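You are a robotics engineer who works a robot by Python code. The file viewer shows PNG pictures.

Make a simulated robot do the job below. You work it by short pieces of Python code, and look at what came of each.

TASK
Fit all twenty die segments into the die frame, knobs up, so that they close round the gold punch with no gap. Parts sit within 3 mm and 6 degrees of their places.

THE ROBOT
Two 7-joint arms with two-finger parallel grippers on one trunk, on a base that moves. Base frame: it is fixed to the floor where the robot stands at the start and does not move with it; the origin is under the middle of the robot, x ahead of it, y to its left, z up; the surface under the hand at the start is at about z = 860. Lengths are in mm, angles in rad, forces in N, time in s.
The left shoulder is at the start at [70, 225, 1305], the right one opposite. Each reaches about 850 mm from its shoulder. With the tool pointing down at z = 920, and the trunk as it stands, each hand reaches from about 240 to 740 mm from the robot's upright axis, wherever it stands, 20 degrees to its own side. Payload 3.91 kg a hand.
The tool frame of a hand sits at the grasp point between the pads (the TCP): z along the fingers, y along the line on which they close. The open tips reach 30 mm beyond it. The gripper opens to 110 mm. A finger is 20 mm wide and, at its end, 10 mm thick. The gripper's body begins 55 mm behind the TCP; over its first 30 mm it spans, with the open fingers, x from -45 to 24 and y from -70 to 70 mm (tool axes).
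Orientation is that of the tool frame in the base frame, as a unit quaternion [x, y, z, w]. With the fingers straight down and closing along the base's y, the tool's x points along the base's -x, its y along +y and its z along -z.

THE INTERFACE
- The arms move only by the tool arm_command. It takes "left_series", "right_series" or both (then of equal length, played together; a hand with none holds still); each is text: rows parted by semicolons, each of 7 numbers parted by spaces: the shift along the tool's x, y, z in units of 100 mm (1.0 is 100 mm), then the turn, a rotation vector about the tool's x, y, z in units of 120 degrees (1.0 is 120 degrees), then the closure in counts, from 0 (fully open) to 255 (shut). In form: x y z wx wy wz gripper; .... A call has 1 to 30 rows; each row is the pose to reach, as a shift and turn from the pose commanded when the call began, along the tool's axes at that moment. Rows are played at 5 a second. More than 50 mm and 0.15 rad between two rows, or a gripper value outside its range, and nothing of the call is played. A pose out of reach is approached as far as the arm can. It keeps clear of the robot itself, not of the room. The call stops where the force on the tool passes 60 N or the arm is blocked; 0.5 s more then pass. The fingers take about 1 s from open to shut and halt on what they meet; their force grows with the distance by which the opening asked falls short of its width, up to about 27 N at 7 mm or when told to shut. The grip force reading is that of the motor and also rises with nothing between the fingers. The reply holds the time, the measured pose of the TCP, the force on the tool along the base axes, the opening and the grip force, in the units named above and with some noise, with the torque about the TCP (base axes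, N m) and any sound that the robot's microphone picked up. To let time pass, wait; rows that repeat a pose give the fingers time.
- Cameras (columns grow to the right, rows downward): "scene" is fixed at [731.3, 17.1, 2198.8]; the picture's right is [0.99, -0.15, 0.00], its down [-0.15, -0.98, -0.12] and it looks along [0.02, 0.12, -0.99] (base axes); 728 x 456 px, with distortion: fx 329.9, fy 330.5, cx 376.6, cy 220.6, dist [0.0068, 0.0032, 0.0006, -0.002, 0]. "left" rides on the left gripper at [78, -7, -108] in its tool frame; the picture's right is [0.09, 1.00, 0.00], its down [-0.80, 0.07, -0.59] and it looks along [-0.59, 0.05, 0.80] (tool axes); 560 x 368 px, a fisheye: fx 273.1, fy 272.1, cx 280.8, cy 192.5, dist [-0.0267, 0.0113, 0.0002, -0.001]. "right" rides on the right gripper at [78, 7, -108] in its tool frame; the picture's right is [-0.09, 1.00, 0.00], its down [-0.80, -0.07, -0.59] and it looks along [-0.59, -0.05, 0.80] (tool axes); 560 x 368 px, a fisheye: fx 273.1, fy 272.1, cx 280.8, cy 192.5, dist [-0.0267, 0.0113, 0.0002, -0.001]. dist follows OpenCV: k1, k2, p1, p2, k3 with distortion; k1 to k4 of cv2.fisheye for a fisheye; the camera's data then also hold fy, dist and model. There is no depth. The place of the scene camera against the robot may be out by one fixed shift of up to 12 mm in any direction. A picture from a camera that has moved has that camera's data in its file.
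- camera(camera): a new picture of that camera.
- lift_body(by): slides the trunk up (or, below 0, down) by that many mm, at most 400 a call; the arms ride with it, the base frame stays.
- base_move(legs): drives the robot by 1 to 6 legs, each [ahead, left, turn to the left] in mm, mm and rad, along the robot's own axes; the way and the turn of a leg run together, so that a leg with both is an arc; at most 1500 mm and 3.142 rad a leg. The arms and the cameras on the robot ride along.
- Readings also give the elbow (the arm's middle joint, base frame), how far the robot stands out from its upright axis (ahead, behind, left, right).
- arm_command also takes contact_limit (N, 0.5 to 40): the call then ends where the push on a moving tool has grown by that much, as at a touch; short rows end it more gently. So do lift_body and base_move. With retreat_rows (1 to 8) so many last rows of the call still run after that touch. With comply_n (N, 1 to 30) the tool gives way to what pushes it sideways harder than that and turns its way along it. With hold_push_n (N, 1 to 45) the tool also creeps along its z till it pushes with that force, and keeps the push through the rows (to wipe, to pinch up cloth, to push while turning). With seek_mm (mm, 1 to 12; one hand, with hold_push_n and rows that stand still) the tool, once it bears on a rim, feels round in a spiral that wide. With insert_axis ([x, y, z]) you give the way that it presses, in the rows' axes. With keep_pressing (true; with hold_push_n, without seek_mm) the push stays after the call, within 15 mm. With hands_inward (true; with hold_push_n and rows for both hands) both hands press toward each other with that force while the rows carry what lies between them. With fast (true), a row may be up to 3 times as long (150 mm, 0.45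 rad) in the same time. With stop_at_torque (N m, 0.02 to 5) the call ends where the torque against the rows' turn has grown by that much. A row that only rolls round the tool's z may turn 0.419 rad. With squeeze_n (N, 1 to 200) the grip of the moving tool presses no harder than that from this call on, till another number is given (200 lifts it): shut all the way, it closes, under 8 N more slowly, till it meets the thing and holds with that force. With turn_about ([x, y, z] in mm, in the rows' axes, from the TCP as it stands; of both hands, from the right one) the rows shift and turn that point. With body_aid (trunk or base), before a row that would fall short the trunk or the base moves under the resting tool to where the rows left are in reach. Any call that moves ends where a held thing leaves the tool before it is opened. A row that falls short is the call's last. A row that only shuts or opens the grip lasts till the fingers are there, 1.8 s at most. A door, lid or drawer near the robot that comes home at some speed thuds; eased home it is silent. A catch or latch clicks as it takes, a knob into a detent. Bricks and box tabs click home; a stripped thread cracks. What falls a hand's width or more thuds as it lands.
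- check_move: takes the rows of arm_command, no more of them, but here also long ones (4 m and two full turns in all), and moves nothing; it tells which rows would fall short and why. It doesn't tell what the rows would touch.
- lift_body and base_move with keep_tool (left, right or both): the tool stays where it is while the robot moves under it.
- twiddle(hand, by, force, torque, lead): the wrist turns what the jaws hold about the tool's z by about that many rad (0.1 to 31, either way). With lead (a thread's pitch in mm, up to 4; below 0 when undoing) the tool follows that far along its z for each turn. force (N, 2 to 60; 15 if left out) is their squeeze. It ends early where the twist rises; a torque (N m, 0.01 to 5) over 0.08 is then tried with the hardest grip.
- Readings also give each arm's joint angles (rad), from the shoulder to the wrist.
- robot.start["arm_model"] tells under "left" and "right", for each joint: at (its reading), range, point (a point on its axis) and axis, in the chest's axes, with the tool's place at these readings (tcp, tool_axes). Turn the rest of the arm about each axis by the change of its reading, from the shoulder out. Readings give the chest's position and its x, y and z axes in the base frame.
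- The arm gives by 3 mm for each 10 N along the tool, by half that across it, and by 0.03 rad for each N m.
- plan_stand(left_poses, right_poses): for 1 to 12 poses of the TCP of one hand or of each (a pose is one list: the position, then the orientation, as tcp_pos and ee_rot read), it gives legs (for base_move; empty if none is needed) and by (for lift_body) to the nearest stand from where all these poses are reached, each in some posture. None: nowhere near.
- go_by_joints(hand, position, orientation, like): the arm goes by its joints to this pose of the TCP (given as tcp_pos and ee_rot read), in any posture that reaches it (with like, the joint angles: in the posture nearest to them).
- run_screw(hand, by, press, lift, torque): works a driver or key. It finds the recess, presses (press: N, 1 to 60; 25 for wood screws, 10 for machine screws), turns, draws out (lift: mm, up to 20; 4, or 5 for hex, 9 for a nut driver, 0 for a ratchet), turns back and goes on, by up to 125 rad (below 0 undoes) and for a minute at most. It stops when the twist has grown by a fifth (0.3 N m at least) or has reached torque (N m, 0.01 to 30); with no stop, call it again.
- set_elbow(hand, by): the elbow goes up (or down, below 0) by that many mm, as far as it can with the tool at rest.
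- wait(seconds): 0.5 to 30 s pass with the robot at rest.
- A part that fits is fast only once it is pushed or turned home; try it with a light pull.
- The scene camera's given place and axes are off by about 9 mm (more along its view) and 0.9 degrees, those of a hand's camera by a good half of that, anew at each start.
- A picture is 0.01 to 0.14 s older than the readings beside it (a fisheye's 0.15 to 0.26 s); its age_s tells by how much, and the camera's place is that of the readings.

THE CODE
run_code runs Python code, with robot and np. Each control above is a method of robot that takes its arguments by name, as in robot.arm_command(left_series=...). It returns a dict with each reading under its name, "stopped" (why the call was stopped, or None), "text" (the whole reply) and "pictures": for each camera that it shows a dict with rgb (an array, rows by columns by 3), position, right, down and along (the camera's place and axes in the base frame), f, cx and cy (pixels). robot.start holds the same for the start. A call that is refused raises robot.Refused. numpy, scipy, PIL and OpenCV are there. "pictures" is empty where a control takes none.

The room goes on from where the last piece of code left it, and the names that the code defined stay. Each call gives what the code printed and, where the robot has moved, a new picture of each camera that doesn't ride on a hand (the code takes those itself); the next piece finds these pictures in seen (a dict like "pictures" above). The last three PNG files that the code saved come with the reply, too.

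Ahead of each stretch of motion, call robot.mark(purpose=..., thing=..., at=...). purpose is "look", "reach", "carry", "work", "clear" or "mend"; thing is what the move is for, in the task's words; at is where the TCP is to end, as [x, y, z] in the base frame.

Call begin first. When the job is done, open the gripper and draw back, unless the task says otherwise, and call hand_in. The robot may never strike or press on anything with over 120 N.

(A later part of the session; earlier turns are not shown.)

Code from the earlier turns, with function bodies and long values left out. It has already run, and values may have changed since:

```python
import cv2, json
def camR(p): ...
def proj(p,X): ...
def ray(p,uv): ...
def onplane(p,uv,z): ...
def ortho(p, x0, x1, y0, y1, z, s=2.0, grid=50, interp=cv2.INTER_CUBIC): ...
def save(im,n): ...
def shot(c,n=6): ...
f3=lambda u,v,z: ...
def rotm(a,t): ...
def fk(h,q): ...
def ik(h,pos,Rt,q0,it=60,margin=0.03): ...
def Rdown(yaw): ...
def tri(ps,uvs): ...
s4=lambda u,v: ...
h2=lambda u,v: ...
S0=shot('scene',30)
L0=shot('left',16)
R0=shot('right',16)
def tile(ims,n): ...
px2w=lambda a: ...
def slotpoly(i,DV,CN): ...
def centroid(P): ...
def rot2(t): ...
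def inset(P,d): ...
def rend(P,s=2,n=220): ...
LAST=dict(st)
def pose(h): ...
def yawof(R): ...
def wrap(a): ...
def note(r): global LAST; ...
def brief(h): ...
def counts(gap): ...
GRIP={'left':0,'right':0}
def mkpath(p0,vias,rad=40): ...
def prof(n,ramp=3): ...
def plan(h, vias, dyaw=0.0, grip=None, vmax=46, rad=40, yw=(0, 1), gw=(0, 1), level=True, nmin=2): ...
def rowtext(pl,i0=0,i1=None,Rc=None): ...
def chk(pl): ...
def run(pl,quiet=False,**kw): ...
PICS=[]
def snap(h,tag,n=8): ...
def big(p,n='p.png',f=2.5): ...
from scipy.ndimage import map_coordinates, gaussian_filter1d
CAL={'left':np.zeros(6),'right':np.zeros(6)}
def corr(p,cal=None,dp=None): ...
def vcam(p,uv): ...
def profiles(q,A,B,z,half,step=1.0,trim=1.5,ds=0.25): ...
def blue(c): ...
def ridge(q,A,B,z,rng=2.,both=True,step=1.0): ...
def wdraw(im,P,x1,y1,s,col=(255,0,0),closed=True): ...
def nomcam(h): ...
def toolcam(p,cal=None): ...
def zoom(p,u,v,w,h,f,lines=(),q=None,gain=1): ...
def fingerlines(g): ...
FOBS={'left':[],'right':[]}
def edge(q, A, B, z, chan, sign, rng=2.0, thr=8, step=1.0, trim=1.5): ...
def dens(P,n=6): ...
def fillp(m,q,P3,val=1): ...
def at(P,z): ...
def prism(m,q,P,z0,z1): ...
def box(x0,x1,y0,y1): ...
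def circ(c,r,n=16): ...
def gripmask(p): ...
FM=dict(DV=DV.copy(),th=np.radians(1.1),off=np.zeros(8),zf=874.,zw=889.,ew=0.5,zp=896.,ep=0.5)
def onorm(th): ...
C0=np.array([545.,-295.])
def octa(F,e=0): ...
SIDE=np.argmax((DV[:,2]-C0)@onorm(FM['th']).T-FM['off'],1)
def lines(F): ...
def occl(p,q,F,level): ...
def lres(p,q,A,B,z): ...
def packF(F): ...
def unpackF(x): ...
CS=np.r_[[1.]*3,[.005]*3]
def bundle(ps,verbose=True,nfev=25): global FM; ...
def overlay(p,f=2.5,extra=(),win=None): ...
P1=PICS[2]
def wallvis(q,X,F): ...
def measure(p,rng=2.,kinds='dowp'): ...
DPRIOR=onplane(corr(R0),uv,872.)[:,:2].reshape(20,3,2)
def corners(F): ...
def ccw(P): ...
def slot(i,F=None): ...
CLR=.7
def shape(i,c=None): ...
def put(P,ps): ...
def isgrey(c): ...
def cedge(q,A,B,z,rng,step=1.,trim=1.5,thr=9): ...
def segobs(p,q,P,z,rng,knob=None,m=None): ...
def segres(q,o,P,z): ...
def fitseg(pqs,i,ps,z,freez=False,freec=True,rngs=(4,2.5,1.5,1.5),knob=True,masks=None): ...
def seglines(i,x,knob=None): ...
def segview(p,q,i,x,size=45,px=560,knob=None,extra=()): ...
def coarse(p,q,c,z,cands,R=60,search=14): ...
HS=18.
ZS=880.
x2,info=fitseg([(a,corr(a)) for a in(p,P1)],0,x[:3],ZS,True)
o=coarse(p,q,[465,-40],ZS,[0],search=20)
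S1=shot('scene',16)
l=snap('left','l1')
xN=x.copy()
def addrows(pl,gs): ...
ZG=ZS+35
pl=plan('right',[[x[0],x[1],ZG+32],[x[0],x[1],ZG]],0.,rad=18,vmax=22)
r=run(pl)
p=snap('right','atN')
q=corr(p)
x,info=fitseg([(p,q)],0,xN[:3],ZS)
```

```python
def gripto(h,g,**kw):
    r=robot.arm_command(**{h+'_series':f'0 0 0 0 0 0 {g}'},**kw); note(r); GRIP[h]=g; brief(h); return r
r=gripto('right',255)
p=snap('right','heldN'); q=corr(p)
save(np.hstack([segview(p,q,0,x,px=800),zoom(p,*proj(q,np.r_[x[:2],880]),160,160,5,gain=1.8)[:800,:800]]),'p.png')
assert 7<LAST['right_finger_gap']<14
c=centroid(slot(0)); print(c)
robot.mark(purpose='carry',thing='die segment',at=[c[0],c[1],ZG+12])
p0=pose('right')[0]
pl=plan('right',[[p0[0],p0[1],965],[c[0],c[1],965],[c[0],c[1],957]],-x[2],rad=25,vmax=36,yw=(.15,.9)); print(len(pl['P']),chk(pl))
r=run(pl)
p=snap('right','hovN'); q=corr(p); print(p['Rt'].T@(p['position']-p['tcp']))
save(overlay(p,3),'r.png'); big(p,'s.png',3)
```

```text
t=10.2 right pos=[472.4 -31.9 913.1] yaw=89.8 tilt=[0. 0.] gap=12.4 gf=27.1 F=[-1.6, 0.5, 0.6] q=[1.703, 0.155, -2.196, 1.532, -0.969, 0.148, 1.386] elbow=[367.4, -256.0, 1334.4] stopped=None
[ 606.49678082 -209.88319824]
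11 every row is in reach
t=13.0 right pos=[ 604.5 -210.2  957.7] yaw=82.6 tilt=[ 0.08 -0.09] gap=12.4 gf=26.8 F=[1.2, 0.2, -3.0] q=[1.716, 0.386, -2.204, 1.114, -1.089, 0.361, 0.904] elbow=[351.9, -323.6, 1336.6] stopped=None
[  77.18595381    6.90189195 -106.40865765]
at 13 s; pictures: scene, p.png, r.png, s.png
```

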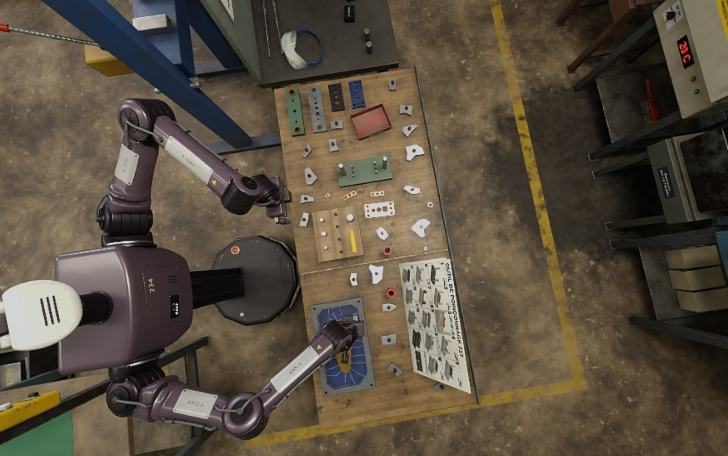

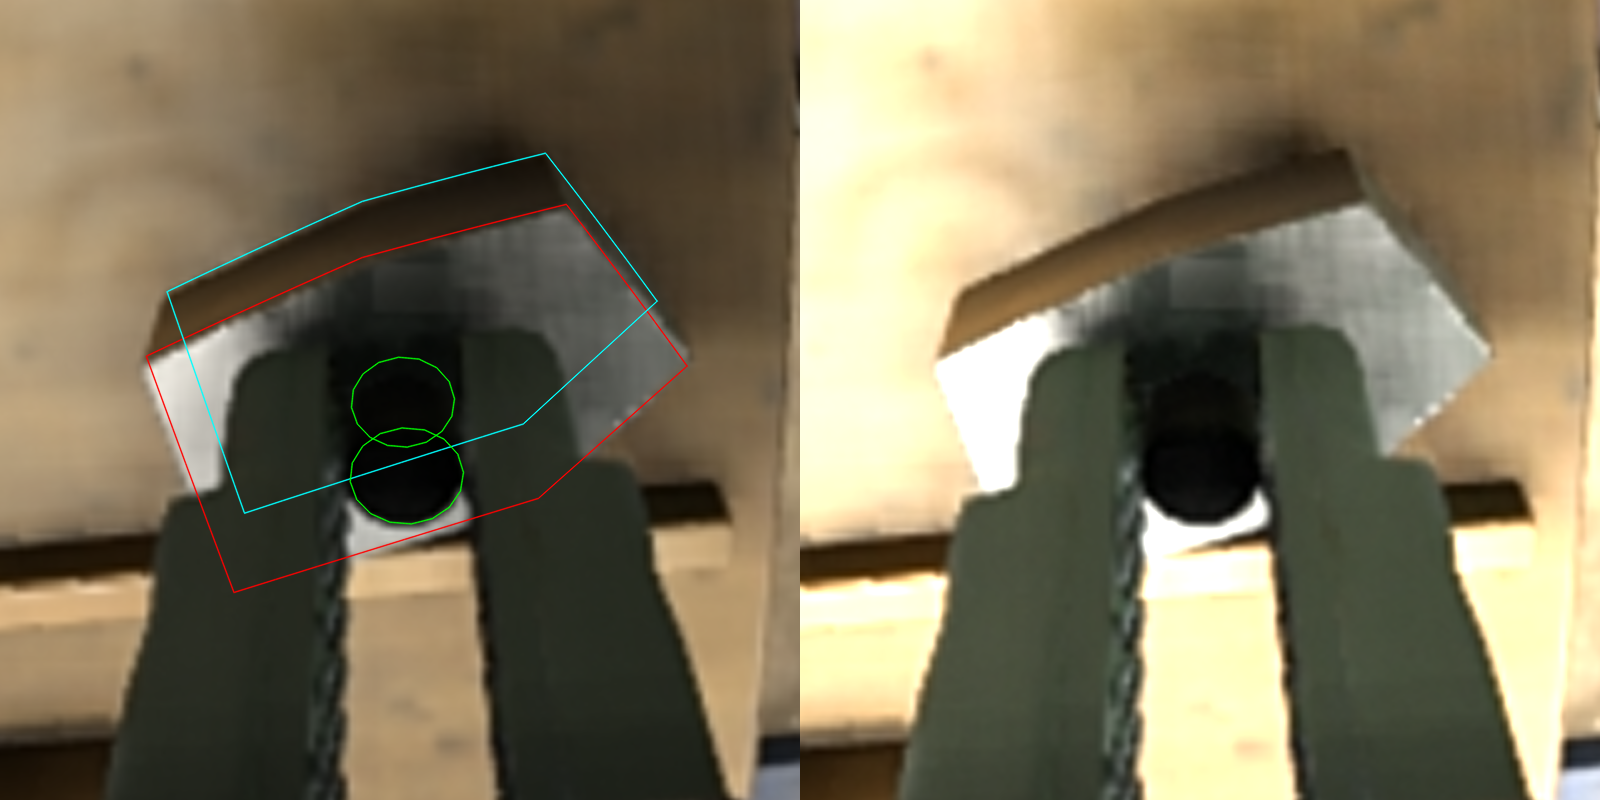

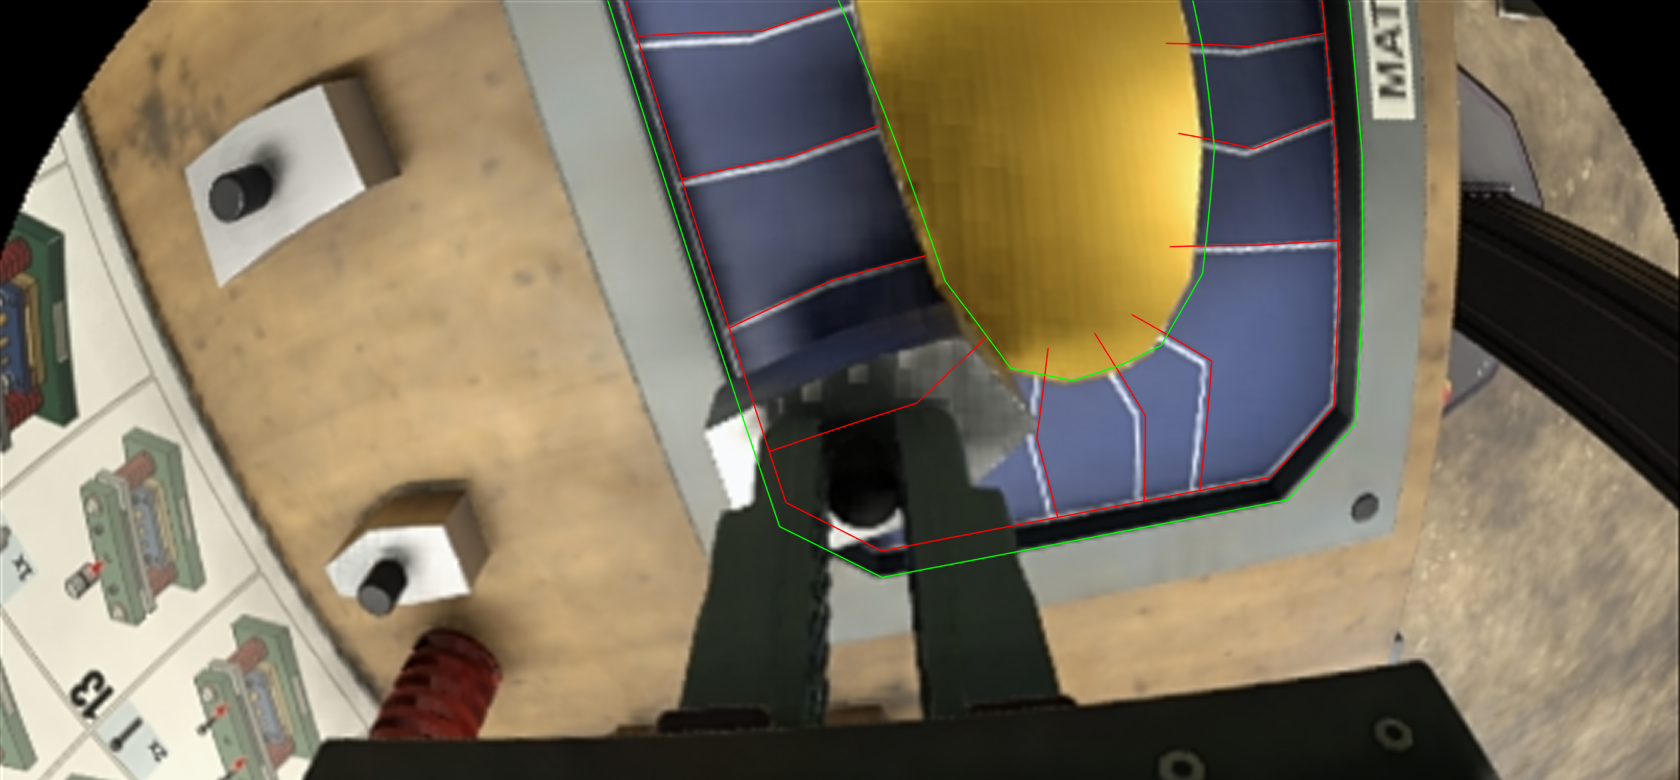

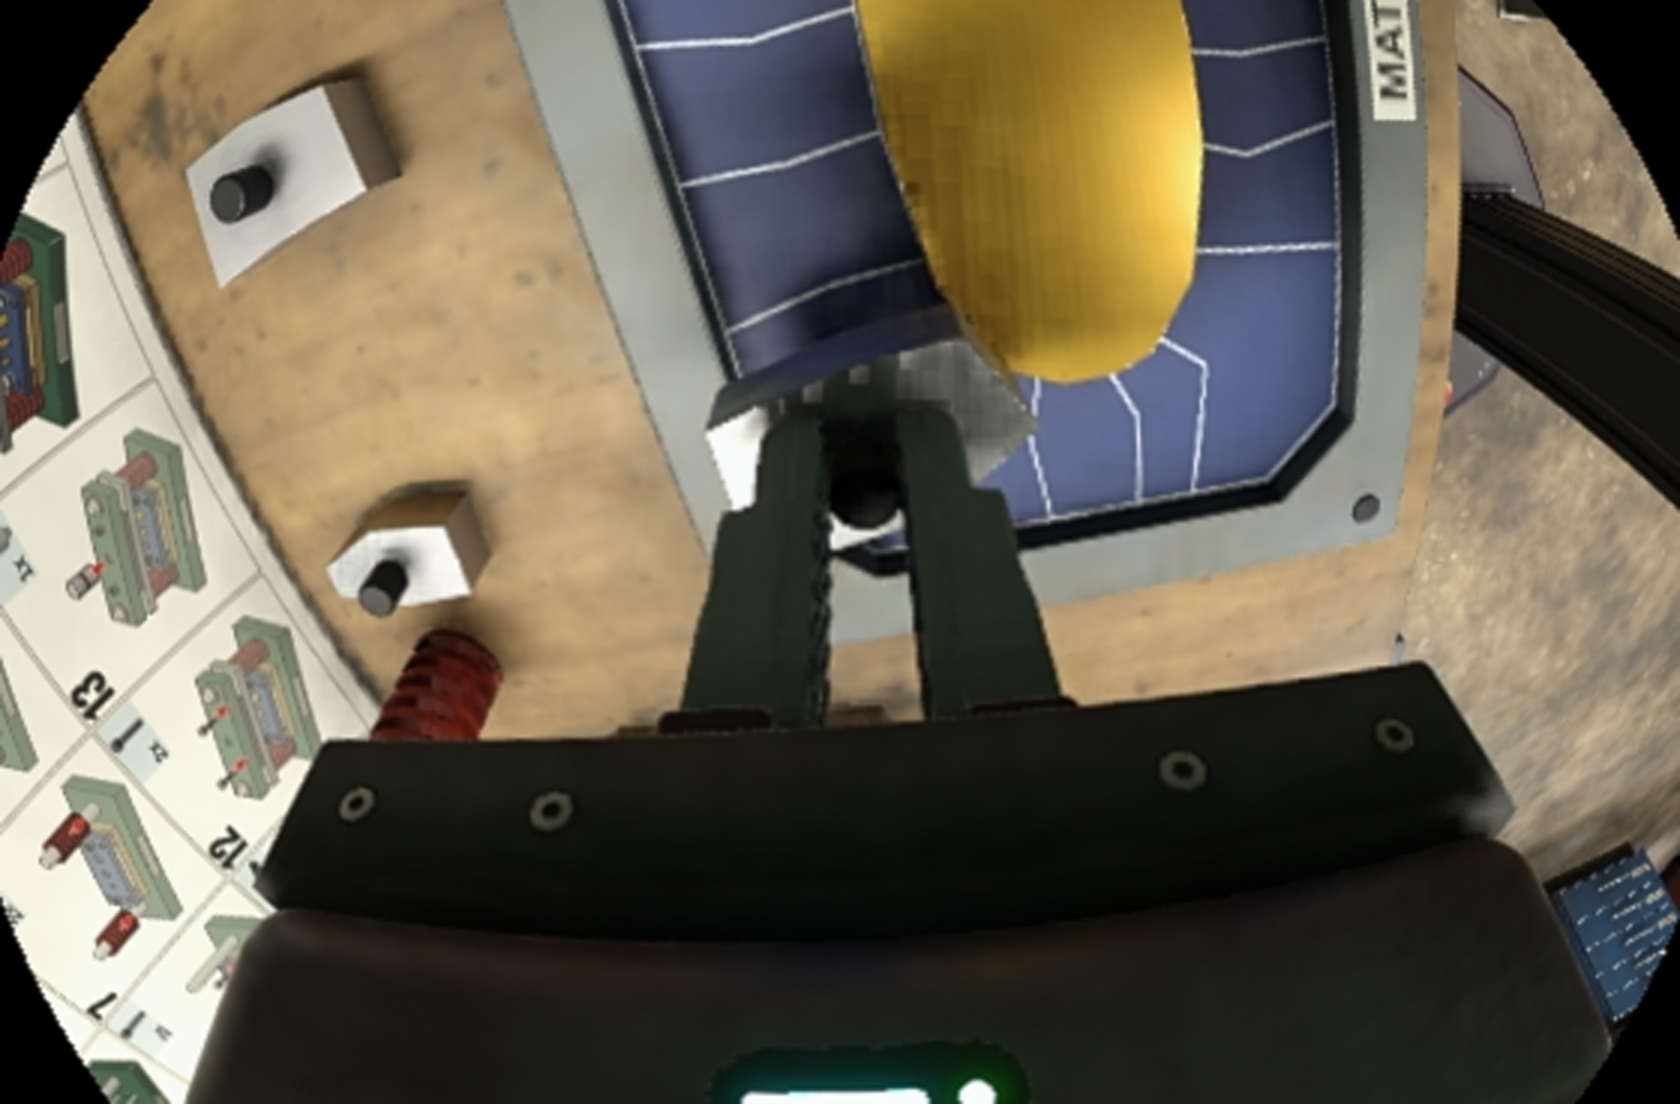

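```python
def pose(h):
    # tool pose from the hand camera's given pose (finer than the rounded readings)
    c=robot.camera(camera=h)['pictures'][h]; t,Rn=nomcam(h); R=camR(c); U,_,Vt=np.linalg.svd(R); Rt=U@Vt@Rn.T
    return c['position']-Rt@t,Rt
def toolof(q):
    tq=toolcam(q); R=camR(q)@camR(tq).T; return q['position']-R@tq['position'],R
def cedge(q,A,B,z,rng,step=1.,trim=1.5,thr=5):
    X,uv,ni,ppm,s,V,ok=profiles(q,A,B,z,rng+2.5,step,trim)
    d=gaussian_filter1d(V,2,axis=1,order=1)*4; k=10
    Y=d@np.array([.3,.4,.3]); Cb=d[...,2]-d[...,0]
    m=np.sqrt(Y**2+.7*Cb**2)[:,k:-k]; ss=s[k:-k]; c=V[:,2*k-2:-2]
    gi=(np.abs(c[...,0]-c[...,2])<.16*c.max(-1)+4)&(c.max(-1)>24); m2=m*np.where(gi,1,.15)*np.exp(-.5*(ss/(rng*1.2))**2)
    j=m2.argmax(1); i=np.arange(len(j))
    for _ in range(4):
        jj=np.clip(j,1,len(ss)-2); j=jj+np.argmax(np.c_[m[i,jj-1],m[i,jj],m[i,jj+1]],1)-1
    ok&=(j>0)&(j<len(ss)-1); j=np.clip(j,1,len(ss)-2)
    a,b,c=m[i,j-1],m[i,j],m[i,j+1]; o=ss[j]+np.clip(.25*.5*(a-c)/np.minimum(a-2*b+c,-1e-6),-.25,.25); ok&=(b>thr)&gi[i,j]
    return (uv+o[:,None]*ni)[ok],ppm[ok]
RK=6.; HK=15.
def group(q,uv,ppm,A,B,z,sg):
    e=(B-A)/np.linalg.norm(B-A); nr=np.array([-e[1],e[0]]); Y=onplane(q,uv,z)[:,:2]; d=(Y-A)@nr; out=[]
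    if len(uv)<4: return out
    for ch in np.array_split(np.arange(len(uv)),int(np.clip(len(uv)//8,1 if len(uv)<8 else 2,8))):
        dm=np.median(d[ch]); kk=ch[np.abs(d[ch]-dm)*ppm[ch]<.7]
        if len(kk)<max(3,.6*len(ch)): continue
        vc=(np.r_[Y[kk].mean(0),z]-q['position'])@camR(q); out.append((vc/np.linalg.norm(vc),ppm[kk].mean()/sg*min(1,np.sqrt(len(kk)/10))))
    return out
INST={}   # name -> slot, pose, where
def instz(I,F=None,G=None):
    G=G or GP; F=F or FM
    return G['ZS'] if I['where']=='table' else F['zf']+G['HS']
GP=dict(ZS=880.,HS=18.,CLR=.5)
def segmeasure(p,name,rng=1.5):
    I=INST[name]; q=corr(p); z=instz(I); P=put(shape(I['slot']),I['pose']); m=gripmask(p)
    for (Po,z0,z1) in p.get('occ',[]):
        if z1>z+1: prism(m,q,Po,max(z0,z),z1)
    o=segobs(p,q,P,z,rng,I['pose'][:2],m); obs=[]
    for e in range(len(P)):
        k=o[:,0]==e
        obs+=[(e,vc,w) for vc,w in group(q,o[k,1:3],o[k,3],P[e],P[(e+1)%len(P)],z,.4)]
    p.setdefault('sobs',{})[name]=(np.array([a[0] for a in obs],int),np.array([a[1] for a in obs]).reshape(-1,3),np.array([a[2] for a in obs]))
    return len(obs)
def allslots(F):
    G={**F,'off':F['off']+.4}; D=F['DV'].copy(); N=onorm(F['th'])
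    u=D[:,2]-D[:,1]; t=(G['off'][SIDE]-((D[:,2]-C0)*N[SIDE]).sum(1))/(u*N[SIDE]).sum(1); D[:,2]+=u*t[:,None]
    cn=corners(G); return lambda i: ccw(slotpoly(i,D,cn))
def lines(F):
    D=F['DV']; O=octa(F); W=octa(F,F['ew']); I=D[:,0]; Pn=inset(I,F['ep']); Iw=inset(I,-.4)
    A=np.vstack([D[:,0],D[:,1],O,W,Pn,Iw]); B=np.vstack([D[:,1],D[:,2],np.roll(O,-1,0),np.roll(W,-1,0),np.roll(Pn,-1,0),np.roll(Iw,-1,0)])
    return A,B,np.r_[[F['zf']]*48,[F['zw']]*8,[F['zp']]*20,[F['zf']]*20]
def measure(p,rng=2.,kinds='dowpi'):
    q=corr(p); F=FM; A,B,z=lines(F); obs=[]; cam=q['position']; gm=gripmask(p)
    Mk={lv:cv2.dilate(occl(p,q,F,F[lv]),np.ones((5,5))) for lv in('zf','zw','zp')}
    for l in range(96):
        mid=np.r_[(A[l]+B[l])/2,z[l]]; v=(mid-cam)@camR(q)
        if v[2]<np.linalg.norm(v)*.35: continue
        e=(B[l]-A[l])/np.linalg.norm(B[l]-A[l]); nl=np.array([-e[1],e[0]]); slope=(cam[:2]-mid[:2])@nl/(cam[2]-mid[2])  # >0: camera on the floor side
        if l<40:
            if 'd' not in kinds: continue
            uv,ppm,X=ridge(q,A[l],B[l],z[l],rng); m=Mk['zf']; sg=.15
        elif l<48:
            if 'o' not in kinds or slope<.2: continue
            uv,ppm,X=ridge(q,A[l],B[l],z[l],rng,False); m=Mk['zf']; sg=.5
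        elif l<56:
            if 'w' not in kinds or -.12<slope<.15: continue
            uv,ppm,X=edge(q,A[l],B[l],z[l],lambda V:V[...,1],-1,rng,8); m=Mk['zw']; sg=.25
        elif l<76:
            if 'p' not in kinds or -.06<slope<.1: continue
            uv,ppm,X=edge(q,A[l],B[l],z[l],lambda V:V[...,0],-1,rng,10); m=Mk['zp']; sg=.3
            if len(uv):
                ui=proj(q,X-np.r_[nl,0]*3); c=p['rgb'][np.clip(ui[:,1].round().astype(int),0,367),np.clip(ui[:,0].round().astype(int),0,559)]
                k=(c[:,0]<240)&(c[:,0]>1.5*c[:,2]); uv,ppm,X=uv[k],ppm[k],X[k]
        else:
            if 'i' not in kinds or slope<.12: continue
            uv,ppm,X=ridge(q,A[l],B[l],z[l],rng,False); m=Mk['zf']; sg=.5
        if len(uv)==0: continue
        k=(m[uv[:,1].round().astype(int),uv[:,0].round().astype(int)]==0)&(ppm>.35)
        obs+=[(l,vc,w) for vc,w in group(q,uv[k],ppm[k],A[l],B[l],z[l],sg)]
    p['obs']=(np.array([o[0] for o in obs],int),np.array([o[1] for o in obs]).reshape(-1,3),np.array([o[2] for o in obs]))
    return len(obs)
def lr(obs,pos,R,A,B,z):
    l,vc,w=obs; v=vc@R.T; t=((z[l] if np.ndim(z) else z)-pos[2])/v[:,2]; Y=pos[:2]+v[:,:2]*t[:,None]
    e=B[l]-A[l]; e/=np.linalg.norm(e,axis=1)[:,None]; d=Y-A[l]
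    return (e[:,0]*d[:,1]-e[:,1]*d[:,0])*w
def rv2m(v):
    t=np.linalg.norm(v); return np.eye(3) if t<1e-12 else rotm(v,t)
STAND=0; SOFF={0:np.zeros(3)}   # per stand: x,y,heading error of the odometry
SIG=np.r_[[.4]*3,[.001]*3]
def bundle(ps=None,verbose=True,last=6):
    global FM,ZS,HS,CLR
    ps=[p for p in (PICS if ps is None else ps) if ('obs' in p and len(p['obs'][0])>3) or p.get('sobs')]
    names=sorted({n for p in ps for n in p.get('sobs',{})}); NG=149; NI=3*len(names); IS=np.array([1,1,.03])
    for p in ps:
        U,_,Vt=np.linalg.svd(camR(p)); p['R_']=U@Vt
    x0=np.r_[packF(FM),CAL['left']/CS,CAL['right']/CS,GP['ZS'],GP['HS'],GP['CLR'],np.ravel([INST[n]['pose']/IS for n in names]),np.concatenate([p.get('dp',np.zeros(6))/p.get('sig',SIG) for p in ps])]
    OP=NG+NI; slots={INST[n]['slot'] for n in names}
    def parts(x):
        F=unpackF(x); cal={'left':x[134:140]*CS,'right':x[140:146]*CS}; G=dict(ZS=x[146],HS=x[147],CLR=x[148]); A,B,z=lines(F); R=[]; own=[]
        sl=allslots(F); sh={}
        for i in slots: P=sl(i); sh[i]=inset(P,G['CLR'])-centroid(P)
        PP={}
        for j,n in enumerate(names): P=put(sh[INST[n]['slot']],x[NG+3*j:NG+3*j+3]*IS); PP[n]=(P,np.roll(P,-1,0),instz(INST[n],F,G),j)
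        Rc={h:rv2m(cal[h][3:]) for h in cal}
        for i,p in enumerate(ps):
            d=x[OP+6*i:OP+6*i+6]; dd=d*p.get('sig',SIG); pos=p['position']+p['R_']@cal[p['cam']][:3]+dd[:3]; Rw=rv2m(dd[3:])@p['R_']@Rc[p['cam']]
            if 'obs' in p and len(p['obs'][0]): R.append(lr(p['obs'],pos,Rw,A,B,z)); own.append((i,-1,1))
            for n,o in p.get('sobs',{}).items():
                if len(o[0]): R.append(lr(o,pos,Rw,*PP[n][:3])); own.append((i,PP[n][3],1))
            R.append(d); own.append((i,-1,0))
        N=onorm(F['th']); D=F['DV']; u0=DPRIOR[:,2]-DPRIOR[:,0]; u0=u0/np.linalg.norm(u0,axis=1)[:,None]
        g=[(((D[:,2]-C0)*N[SIDE]).sum(1)-F['off'][SIDE])/.05,(D-DPRIOR).ravel()/5,[(F['ew']-.4)/.3,F['ep']/.3,(G['ZS']-880)/5,(G['HS']-18)/1,(G['CLR']-.5)/1]]
        g.append((((D[:,1]-D[:,0])*u0).sum(1)-((DPRIOR[:,1]-DPRIOR[:,0])*u0).sum(1))/3)
        for h in cal:
            g.append(cal[h]/np.r_[4,4,6,.007,.007,.007]); q=toolcam(dict(L0 if h=='left' else R0),cal[h])
            g.append((proj(q,np.array([X for X,uv in FOBS[h]]))-np.array([uv for X,uv in FOBS[h]])).ravel()/.8)
        R.append(np.concatenate(g)); own.append((-1,-1,0)); return R,own
    R,own=parts(x0); ow=np.repeat(np.array(own),[len(r) for r in R],0); isobs=ow[:,2]==1; rows=np.arange(len(ow))
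    x=x0.copy(); fun=lambda x:np.concatenate(parts(x)[0])
    for it in range(4):
        f=fun(x)
        if it in(0,2):
            J=np.zeros((len(f),len(x)))
            for k in range(NG): y=x.copy(); y[k]+=1e-3; J[:,k]=(fun(y)-f)/1e-3
            for k in range(3):
                y=x.copy(); y[NG+k:OP:3]+=1e-3; df=(fun(y)-f)/1e-3; m=ow[:,1]>=0; J[rows[m],NG+3*ow[m,1]+k]=df[m]
            for k in range(6):
                y=x.copy(); y[OP+k::6]+=1e-3; df=(fun(y)-f)/1e-3; m=ow[:,0]>=0; J[rows[m],OP+6*ow[m,0]+k]=df[m]
        dx=np.zeros(len(x)); w=np.ones(len(f))
        for sub in range(4):
            if it or sub: w=np.where(isobs,1/(1+((f+J@dx)/2.)**2),1)
            H=J.T@(J*w[:,None])+1e-4*np.eye(len(x)); dx=-np.linalg.solve(H,J.T@(w*f))
        x=x+dx
    FM=unpackF(x); CAL['left']=x[134:140]*CS; CAL['right']=x[140:146]*CS; GP.update(ZS=x[146],HS=x[147],CLR=x[148]); ZS,HS,CLR=x[146:149]
    f=fun(x); sd=np.sqrt(np.diag(np.linalg.inv(H)))
    for j,n in enumerate(names): INST[n]['pose']=x[NG+3*j:NG+3*j+3]*IS
    for i,p in enumerate(ps): p['dp']=x[OP+6*i:OP+6*i+6]*p.get('sig',SIG)
    if verbose:
        print({k:float(np.round(FM[k],2)) for k in('zf','zw','ew','zp','ep')},'sd',sd[129:134].round(2),{k:round(float(v),2) for k,v in GP.items()},sd[146:149].round(2),'maxsd DV',sd[:120].max().round(2))
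        for h,a in(('left',134),('right',140)): print(h,CAL[h][:3].round(2),np.degrees(CAL[h][3:]).round(2),'sd',sd[a:a+3].round(2),np.degrees(sd[a+3:a+6]*.005).round(2))
        for i,p in list(enumerate(ps))[-last:]:
            m=isobs&(ow[:,0]==i); print(' ',p['tag'],p['cam'],m.sum(),'mad',np.median(np.abs(f[m])).round(2) if m.any() else '-',p['dp'][:3].round(2),np.degrees(p['dp'][3:]).round(2))
np.set_printoptions(suppress=True,linewidth=200)
print([p['tag'] for p in PICS])
byt=lambda t:[p for p in PICS if p['tag']==t][-1]
pre,atN,held,hov=byt('preN'),byt('atN'),byt('heldN'),byt('hovN')
tp,Rt=toolof(corr(hov)); hov['occ']=[(put(inset(shape(0),-3),[tp[0],tp[1],0]),tp[2]-54,tp[2]-33)]
FM['zp']=893.;FM['zw']=884.;FM['ew']=.4;FM['ep']=0.
for rng in(4,3,2):
    print([measure(p,rng) for p in(R0,P1,hov)]); bundle(verbose=rng==2)
save(overlay(hov,4,win=(330,100,300,200)),'r.png'); save(overlay(P1,4,win=(270,110,380,200)),'p.png')
```

```text
['start', 'start', 'frame1', 'preN', 'l1', 'atN', 'heldN', 'hovN']
[153, 165, 97]
[167, 162, 103]
[171, 162, 105]
{'zf': 870.45, 'zw': 881.5, 'ew': 0.77, 'zp': 893.16, 'ep': 0.19} sd [0.75 0.78 0.13 0.81 0.22] {'ZS': 880.0, 'HS': 18.0, 'CLR': 0.5} [4.99 1.   1.  ] maxsd DV 2.61
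left [ 2.24 -0.96 -1.88] [-0.09  0.06  0.18] sd [1.21 1.09 0.76] [0.38 0.38 0.22]
right [-3.6  -0.04  9.73] [-0.72 -0.03  0.3 ] sd [0.39 0.32 0.55] [0.08 0.12 0.14]
  start right 171 mad 0.27 [-0.03  0.04  0.25] [-0.01 -0.    0.03]
  frame1 right 162 mad 0.25 [ 0.34  0.34 -0.9 ] [ 0.03  0.01 -0.03]
  hovN right 105 mad 0.22 [-0.27 -0.74  0.66] [0.   0.01 0.03]
at 13 s; pictures: r.png, p.png
```

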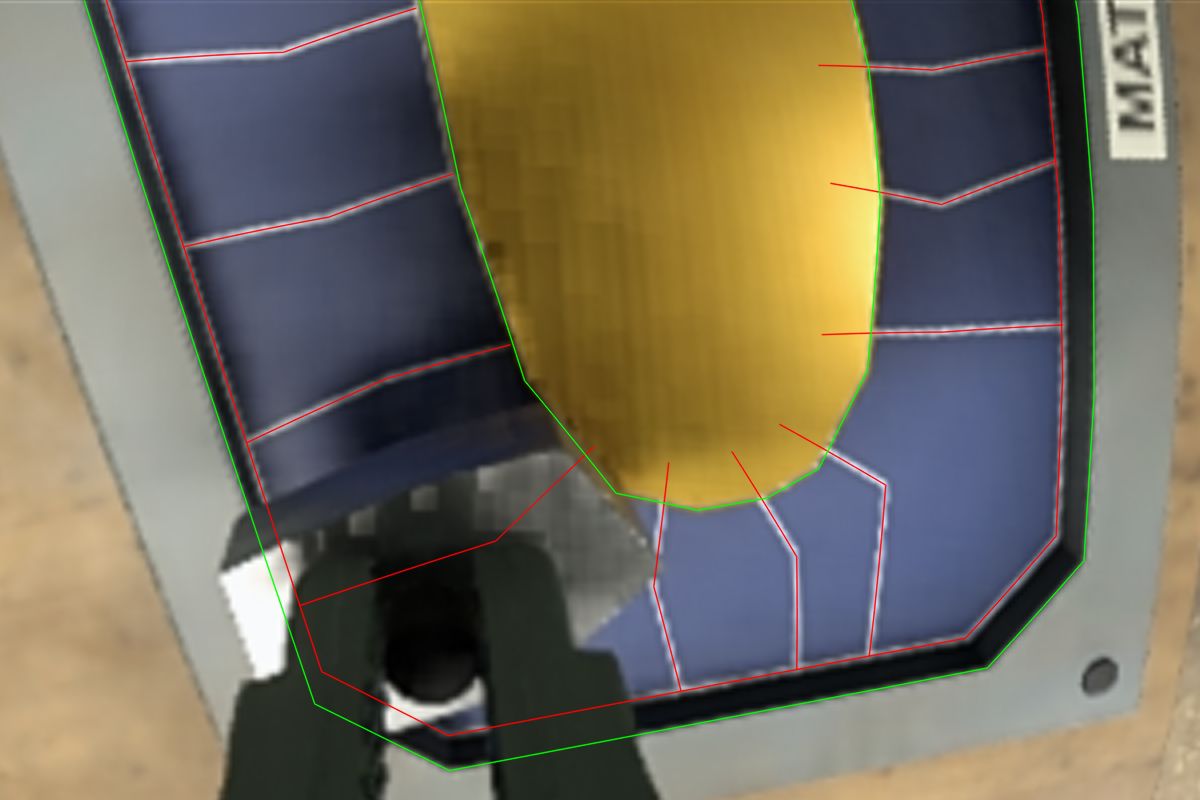

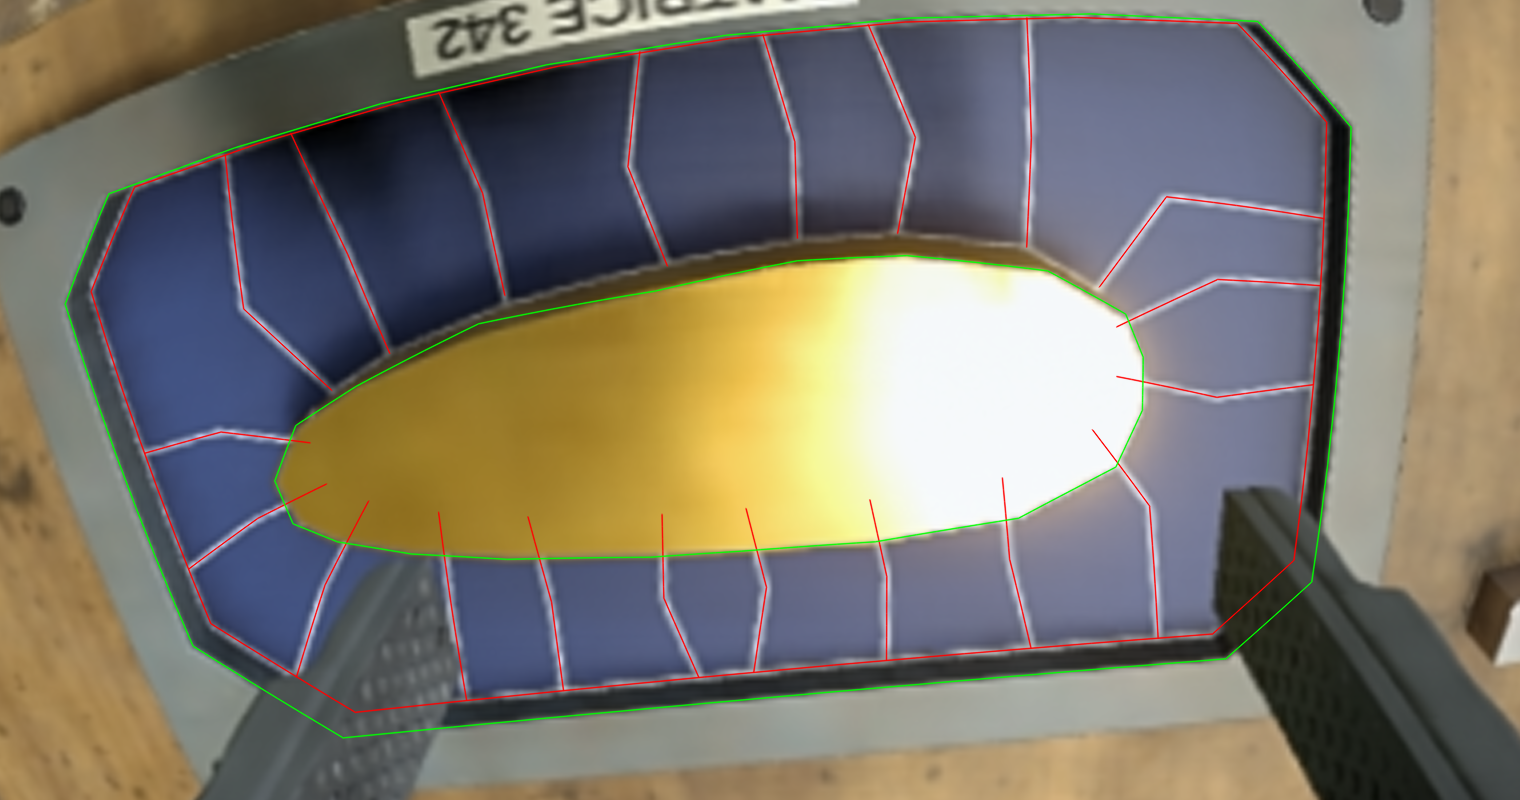

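```python
def addinst(name,i,ps,p,ang=None):
    q=corr(p)
    o=coarse(p,q,ps,ZS,[i] if np.isscalar(i) else i,search=18)
    if ang is not None: o=[a for a in o if abs(wrap(a[2][2]-ang))<.6]
    x,info=fitseg([(p,q)],o[0][1],o[0][2],ZS,freec=False)
    print(name,[(round(a),b,int(np.degrees(c[2]))) for a,b,c in o[:4]],x.round(2),info['n'],round(info['mad'],2),round(info['inl'],2))
    INST[name]=dict(slot=o[0][1],pose=x[:3].copy(),where='table'); return x
addinst('N',0,[469,-33],pre,.14); addinst('N0',0,[538,-47],P1,6.2); addinst('O',14,[630,-56],pre); addinst('P',19,[722,-45],pre); addinst('Q',18,[749,-178],hov); addinst('R',11,[731,-297],hov)
SEEN={'N':[pre,atN],'N0':[P1],'O':[P1,pre,atN,held],'P':[pre,atN,held],'Q':[hov],'R':[hov]}
for rng in(3,2,1.5):
    for n,L in SEEN.items():
        for p in L: segmeasure(p,n,rng)
    for p in(R0,P1,hov): measure(p,max(rng,2))
    bundle(verbose=rng==1.5,last=8)
def iview(p,n,**k):
    I=INST[n]; return segview(p,corr(p),I['slot'],np.r_[I['pose'],instz(I),CLR],**k)
save(tile([iview(p,n,px=420,size=50) for n,L in SEEN.items() for p in L],4),'p.png')
```

```text
N [(1508, 0, 6)] [469.54 -32.64   0.13 880.     0.5 ] 99 0.1 1.0
N0 [(1647, 0, 357)] [537.82 -47.72   6.2  880.     0.5 ] 133 0.17 1.0
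O [(994, 14, 84), (901, 14, 261)] [632.27 -55.14   1.46 880.     0.5 ] 97 0.18 0.99
P [(2730, 19, 255), (1761, 19, 51), (1703, 19, 102)] [724.32 -45.8    4.48 880.     0.5 ] 180 0.11 1.0
Q [(1013, 18, 81), (849, 18, 273), (374, 18, 168)] [ 752.12 -182.93    1.43  880.      0.5 ] 98 0.11 1.0
R [(1560, 11, 171), (1384, 11, 351)] [ 735.2  -301.98    3.    880.      0.5 ] 151 0.15 0.95
{'zf': 870.6, 'zw': 881.69, 'ew': 0.75, 'zp': 893.34, 'ep': 0.13} sd [0.71 0.73 0.13 0.76 0.14] {'ZS': 877.39, 'HS': 18.0, 'CLR': 0.23} [0.88 1.   0.09] maxsd DV 2.6
left [ 2.24 -0.96 -1.88] [-0.09  0.06  0.18] sd [1.21 1.09 0.76] [0.38 0.38 0.22]
right [-3.14 -0.09  9.71] [-0.74 -0.18  0.35] sd [0.33 0.31 0.53] [0.07 0.1  0.09]
  start right 167 mad 0.26 [0.01 0.13 0.12] [ 0.01 -0.01  0.03]
  frame1 right 199 mad 0.26 [ 0.37  0.33 -0.89] [ 0.03  0.02 -0.04]
  preN right 44 mad 0.17 [ 0.27  0.33 -0.49] [ 0.01 -0.    0.02]
  atN right 35 mad 0.21 [-0.41 -0.05  0.35] [ 0.01  0.01 -0.01]
  heldN right 25 mad 0.25 [ 0.03 -0.15  0.18] [-0.   -0.02 -0.01]
  hovN right 129 mad 0.2 [-0.21 -0.92  0.76] [-0.01  0.01  0.03]
at 13 s; pictures: p.png
```

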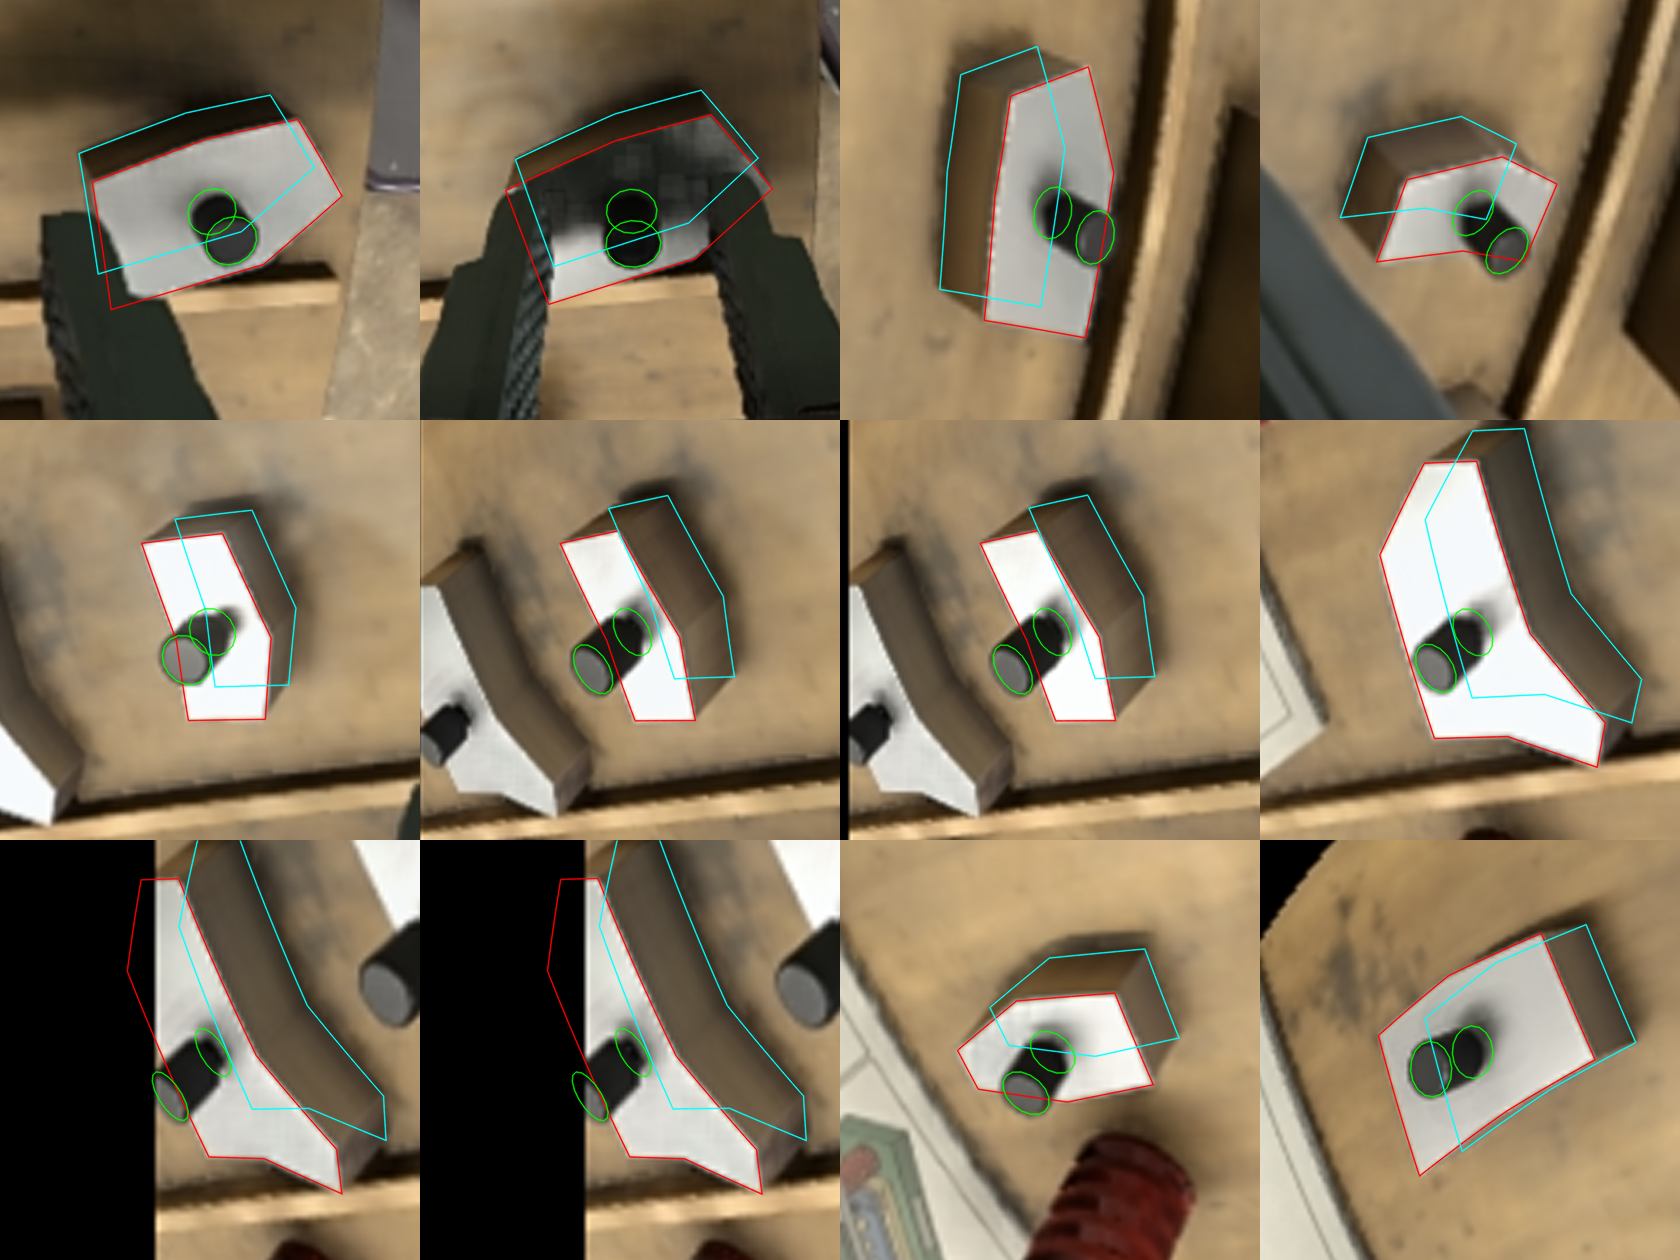

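```python
FL=np.diag([-1.,1,-1])
def vcamq(p):
    q=toolcam(p); return {**q,'position':FL@q['position'],'right':FL@q['right'],'down':FL@q['down'],'along':FL@q['along']}
def toV(p,ps,z):
    tp,Rt=toolof(corr(p)); W=Rt@FL; X=W.T@(np.r_[ps[:2],z]-tp); return np.r_[X[:2],wrap(ps[2]-yawof(Rt))],X[2]
def fromV(p,ps,z):
    tp,Rt=toolof(corr(p)); X=tp+Rt@FL@np.r_[ps[:2],z]; return np.r_[X[:2],wrap(ps[2]+yawof(Rt))],X[2]
def inhand(p,i,v0,zv,rngs=(3,2,1.5,1.5),freez=False):
    x,info=fitseg([(p,vcamq(p))],i,v0,zv,freez=freez,freec=False,rngs=rngs); return x,info
def obsview(p,q,i,x,info,px=800,size=42,gain=1.5):
    c=np.r_[x[:2],x[3]]; u,v=proj(q,c); w=2*size*273/np.linalg.norm(c-q['position']); f=px/w
    im=zoom(p,u,v,w+1,w+1,f,seglines(i,x)[:2],q,gain)[:px,:px].copy()
    for a in info['O'][0]: cv2.circle(im,tuple(int(t) for t in np.round((a[1:3]-[u-(w+1)/2,v-(w+1)/2])*f)),2,(0,255,0),-1)
    return im
v0,zv=toV(held,INST['N']['pose'],ZS); print('before closing',v0.round(3),zv)
ims=[]
for p in(held,hov):
    x,info=inhand(p,0,v0,zv); print(p['tag'],x.round(3),np.degrees(x[2]).round(2),info['n'],round(info['mad'],2),round(info['inl'],2)); ims.append(obsview(p,vcamq(p),0,x,info))
    x2,info=inhand(p,0,v0,zv,freez=True); print('  free z',x2.round(3))
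save(np.hstack(ims),'p.png')
w,z=fromV(hov,x[:3],zv); print('world',w,z,'slot',centroid(slot(0)),'tool',toolof(corr(hov))[0],pose('right')[0],LAST['right_tcp_pos'])
```

```text
before closing [ 1.484  0.408 -1.434] -36.190558963072526
heldN [  1.767   0.395  -1.43  -36.19    0.229] -81.91 88 0.18 0.98
  free z [  1.64    0.399  -1.429 -35.855   0.229]
hovN [  1.909   0.248  -1.427 -36.191   0.229] -81.75 85 0.24 0.92
  free z [  1.945   0.26   -1.427 -36.292   0.229]
world [ 604.60592418 -208.03439161    0.017048  ] 920.9081122798979 slot [ 607.02839928 -209.47073404] tool [ 604.50919357 -210.00274098  957.09619897] [ 604.76353367 -209.07620657  956.35192448] [604.5, -210.2, 957.7]
at 13 s; pictures: p.png
```

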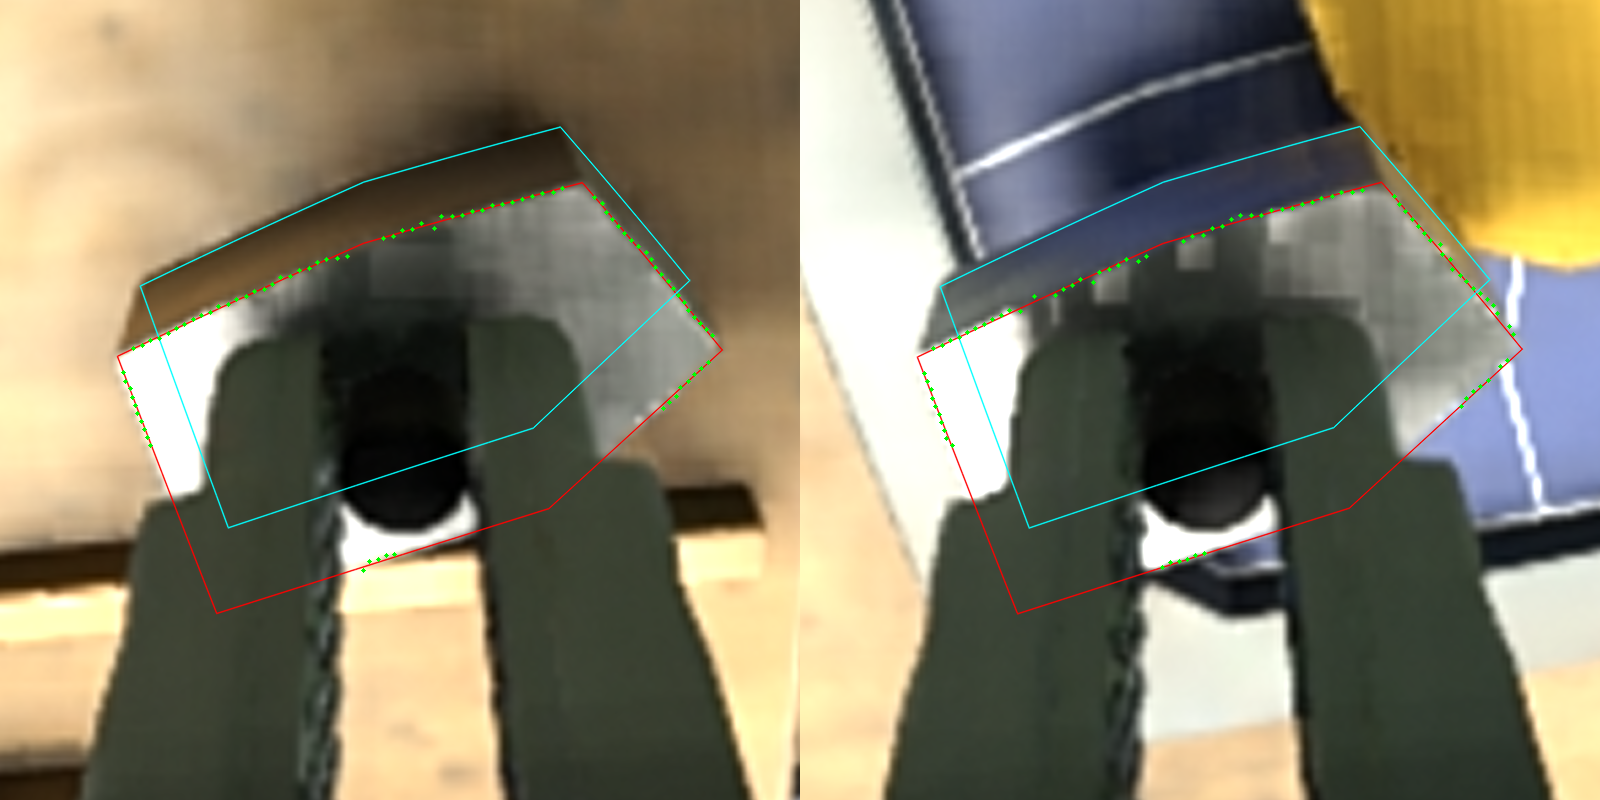

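```python
def locate(p,rngs=(3,2,1.5),kinds='dowpi',verbose=False):
    sig=p.get('sig',SIG)
    for rng in rngs:
        measure(p,rng,kinds); A,B,z=lines(FM); n=len(p['obs'][0])
        def fn(d):
            q=corr(p,None,d*sig); return np.r_[lr(p['obs'],q['position'],camR(q),A,B,z),d]
        d=p.get('dp',np.zeros(6))/sig
        for it in range(6):
            f=fn(d); J=np.stack([(fn(d+1e-3*e)-f)/1e-3 for e in np.eye(6)],1); w=np.ones(len(f))
            if it: w[:n]=1/(1+(f[:n]/2)**2)
            H=J.T@(J*w[:,None]); d=d-np.linalg.solve(H,J.T@(w*f))
        p['dp']=d*sig
    f=fn(d); p['cov']=np.linalg.inv(H)*np.outer(sig,sig)
    return dict(n=n,mad=float(np.median(np.abs(f[:n])).round(2)),dp=p['dp'][:3].round(2),dr=np.degrees(p['dp'][3:]).round(2))
def placedocc():
    out=[]
    for n,I in INST.items():
        if I['where']=='frame' and not I.get('old'):
            zt=FM['zf']+HS; out+=[(put(shape(I['slot']),I['pose']),FM['zf'],zt),(circ(I['pose'],RK+.5),zt,zt+HK)]
    return out
H_={}   # the held segment: slot, v, zv
def look(h,tag,refit=True,n=8):
    p=snap(h,tag,n); i=H_['slot']
    w,z=fromV(p,H_['v'],H_['zv']); p['occ']=placedocc()+[(put(shape(i,-1.5),w),z-HS-1,z+1)]
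    info=locate(p)
    x,fi=inhand(p,i,H_['v'],H_['zv'],(2,1.5,1.5)); dv=x[:3]-H_['v']
    w,z=fromV(p,H_['v'],H_['zv']); c=centroid(slot(i)); e=np.r_[c-w[:2],wrap(-w[2])]
    Rt=toolof(corr(p))[1]
    print(tag,info,'| inhand change',dv[:2].round(2),np.degrees(dv[2]).round(2),fi['n'],round(fi['inl'],2),'| to go',e[:2].round(2),np.degrees(e[2]).round(2),'bottom over floor',round(z-HS-FM['zf'],2),'tilt',np.degrees(Rt[:2,2]).round(2))
    p['x_']=x; p['fi_']=fi
    return p,e,z-HS-FM['zf']
def nudge(h,d,dyaw=0.,vmax=12,level=False,vias=(),**kw):
    p0,R=pose(h); v=np.zeros(3)
    if H_: v=Rdown(yawof(R))@FL@np.r_[H_['v'][:2],0]
    d=np.array(d,float)+(v-rotm([0,0,1],dyaw)@v)
    pk={k:kw.pop(k) for k in('grip','gw','yw','nmin','rad') if k in kw}
    return run(plan(h,[p0+np.array(a,float) for a in vias]+[p0+d],dyaw,vmax=vmax,level=level,**pk),**kw)
H_.update(slot=0,v=x[:3].copy(),zv=zv)
e=np.r_[centroid(slot(0))-w[:2],-w[2]]; hb=z-HS-FM['zf']
r=nudge('right',[e[0],e[1],-(hb-25)],e[2])
p,e,hb=look('right','hovN2')
```

```text
t=14.2 right pos=[ 607.8449879  -211.57590127  950.94627293] yaw=81.7 tilt=[0.04 0.03] gap=12.4 gf=27.1 F=[-0.9, -0.1, -3.2] q=[1.696, 0.374, -2.204, 1.084, -1.084, 0.365, 0.909] elbow=[354.4, -317.2, 1330.8] stopped=None
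hovN2 {'n': 103, 'mad': 0.24, 'dp': array([-0.79,  0.89, -0.59]), 'dr': array([ 0.06, -0.01,  0.1 ])} | inhand change [ 0.02 -0.03] -0.17 88 0.92 | to go [ 0.01 -0.9 ] -0.05 bottom over floor 25.66 tilt [0.05 0.09]
at 14 s; pictures: scene
```

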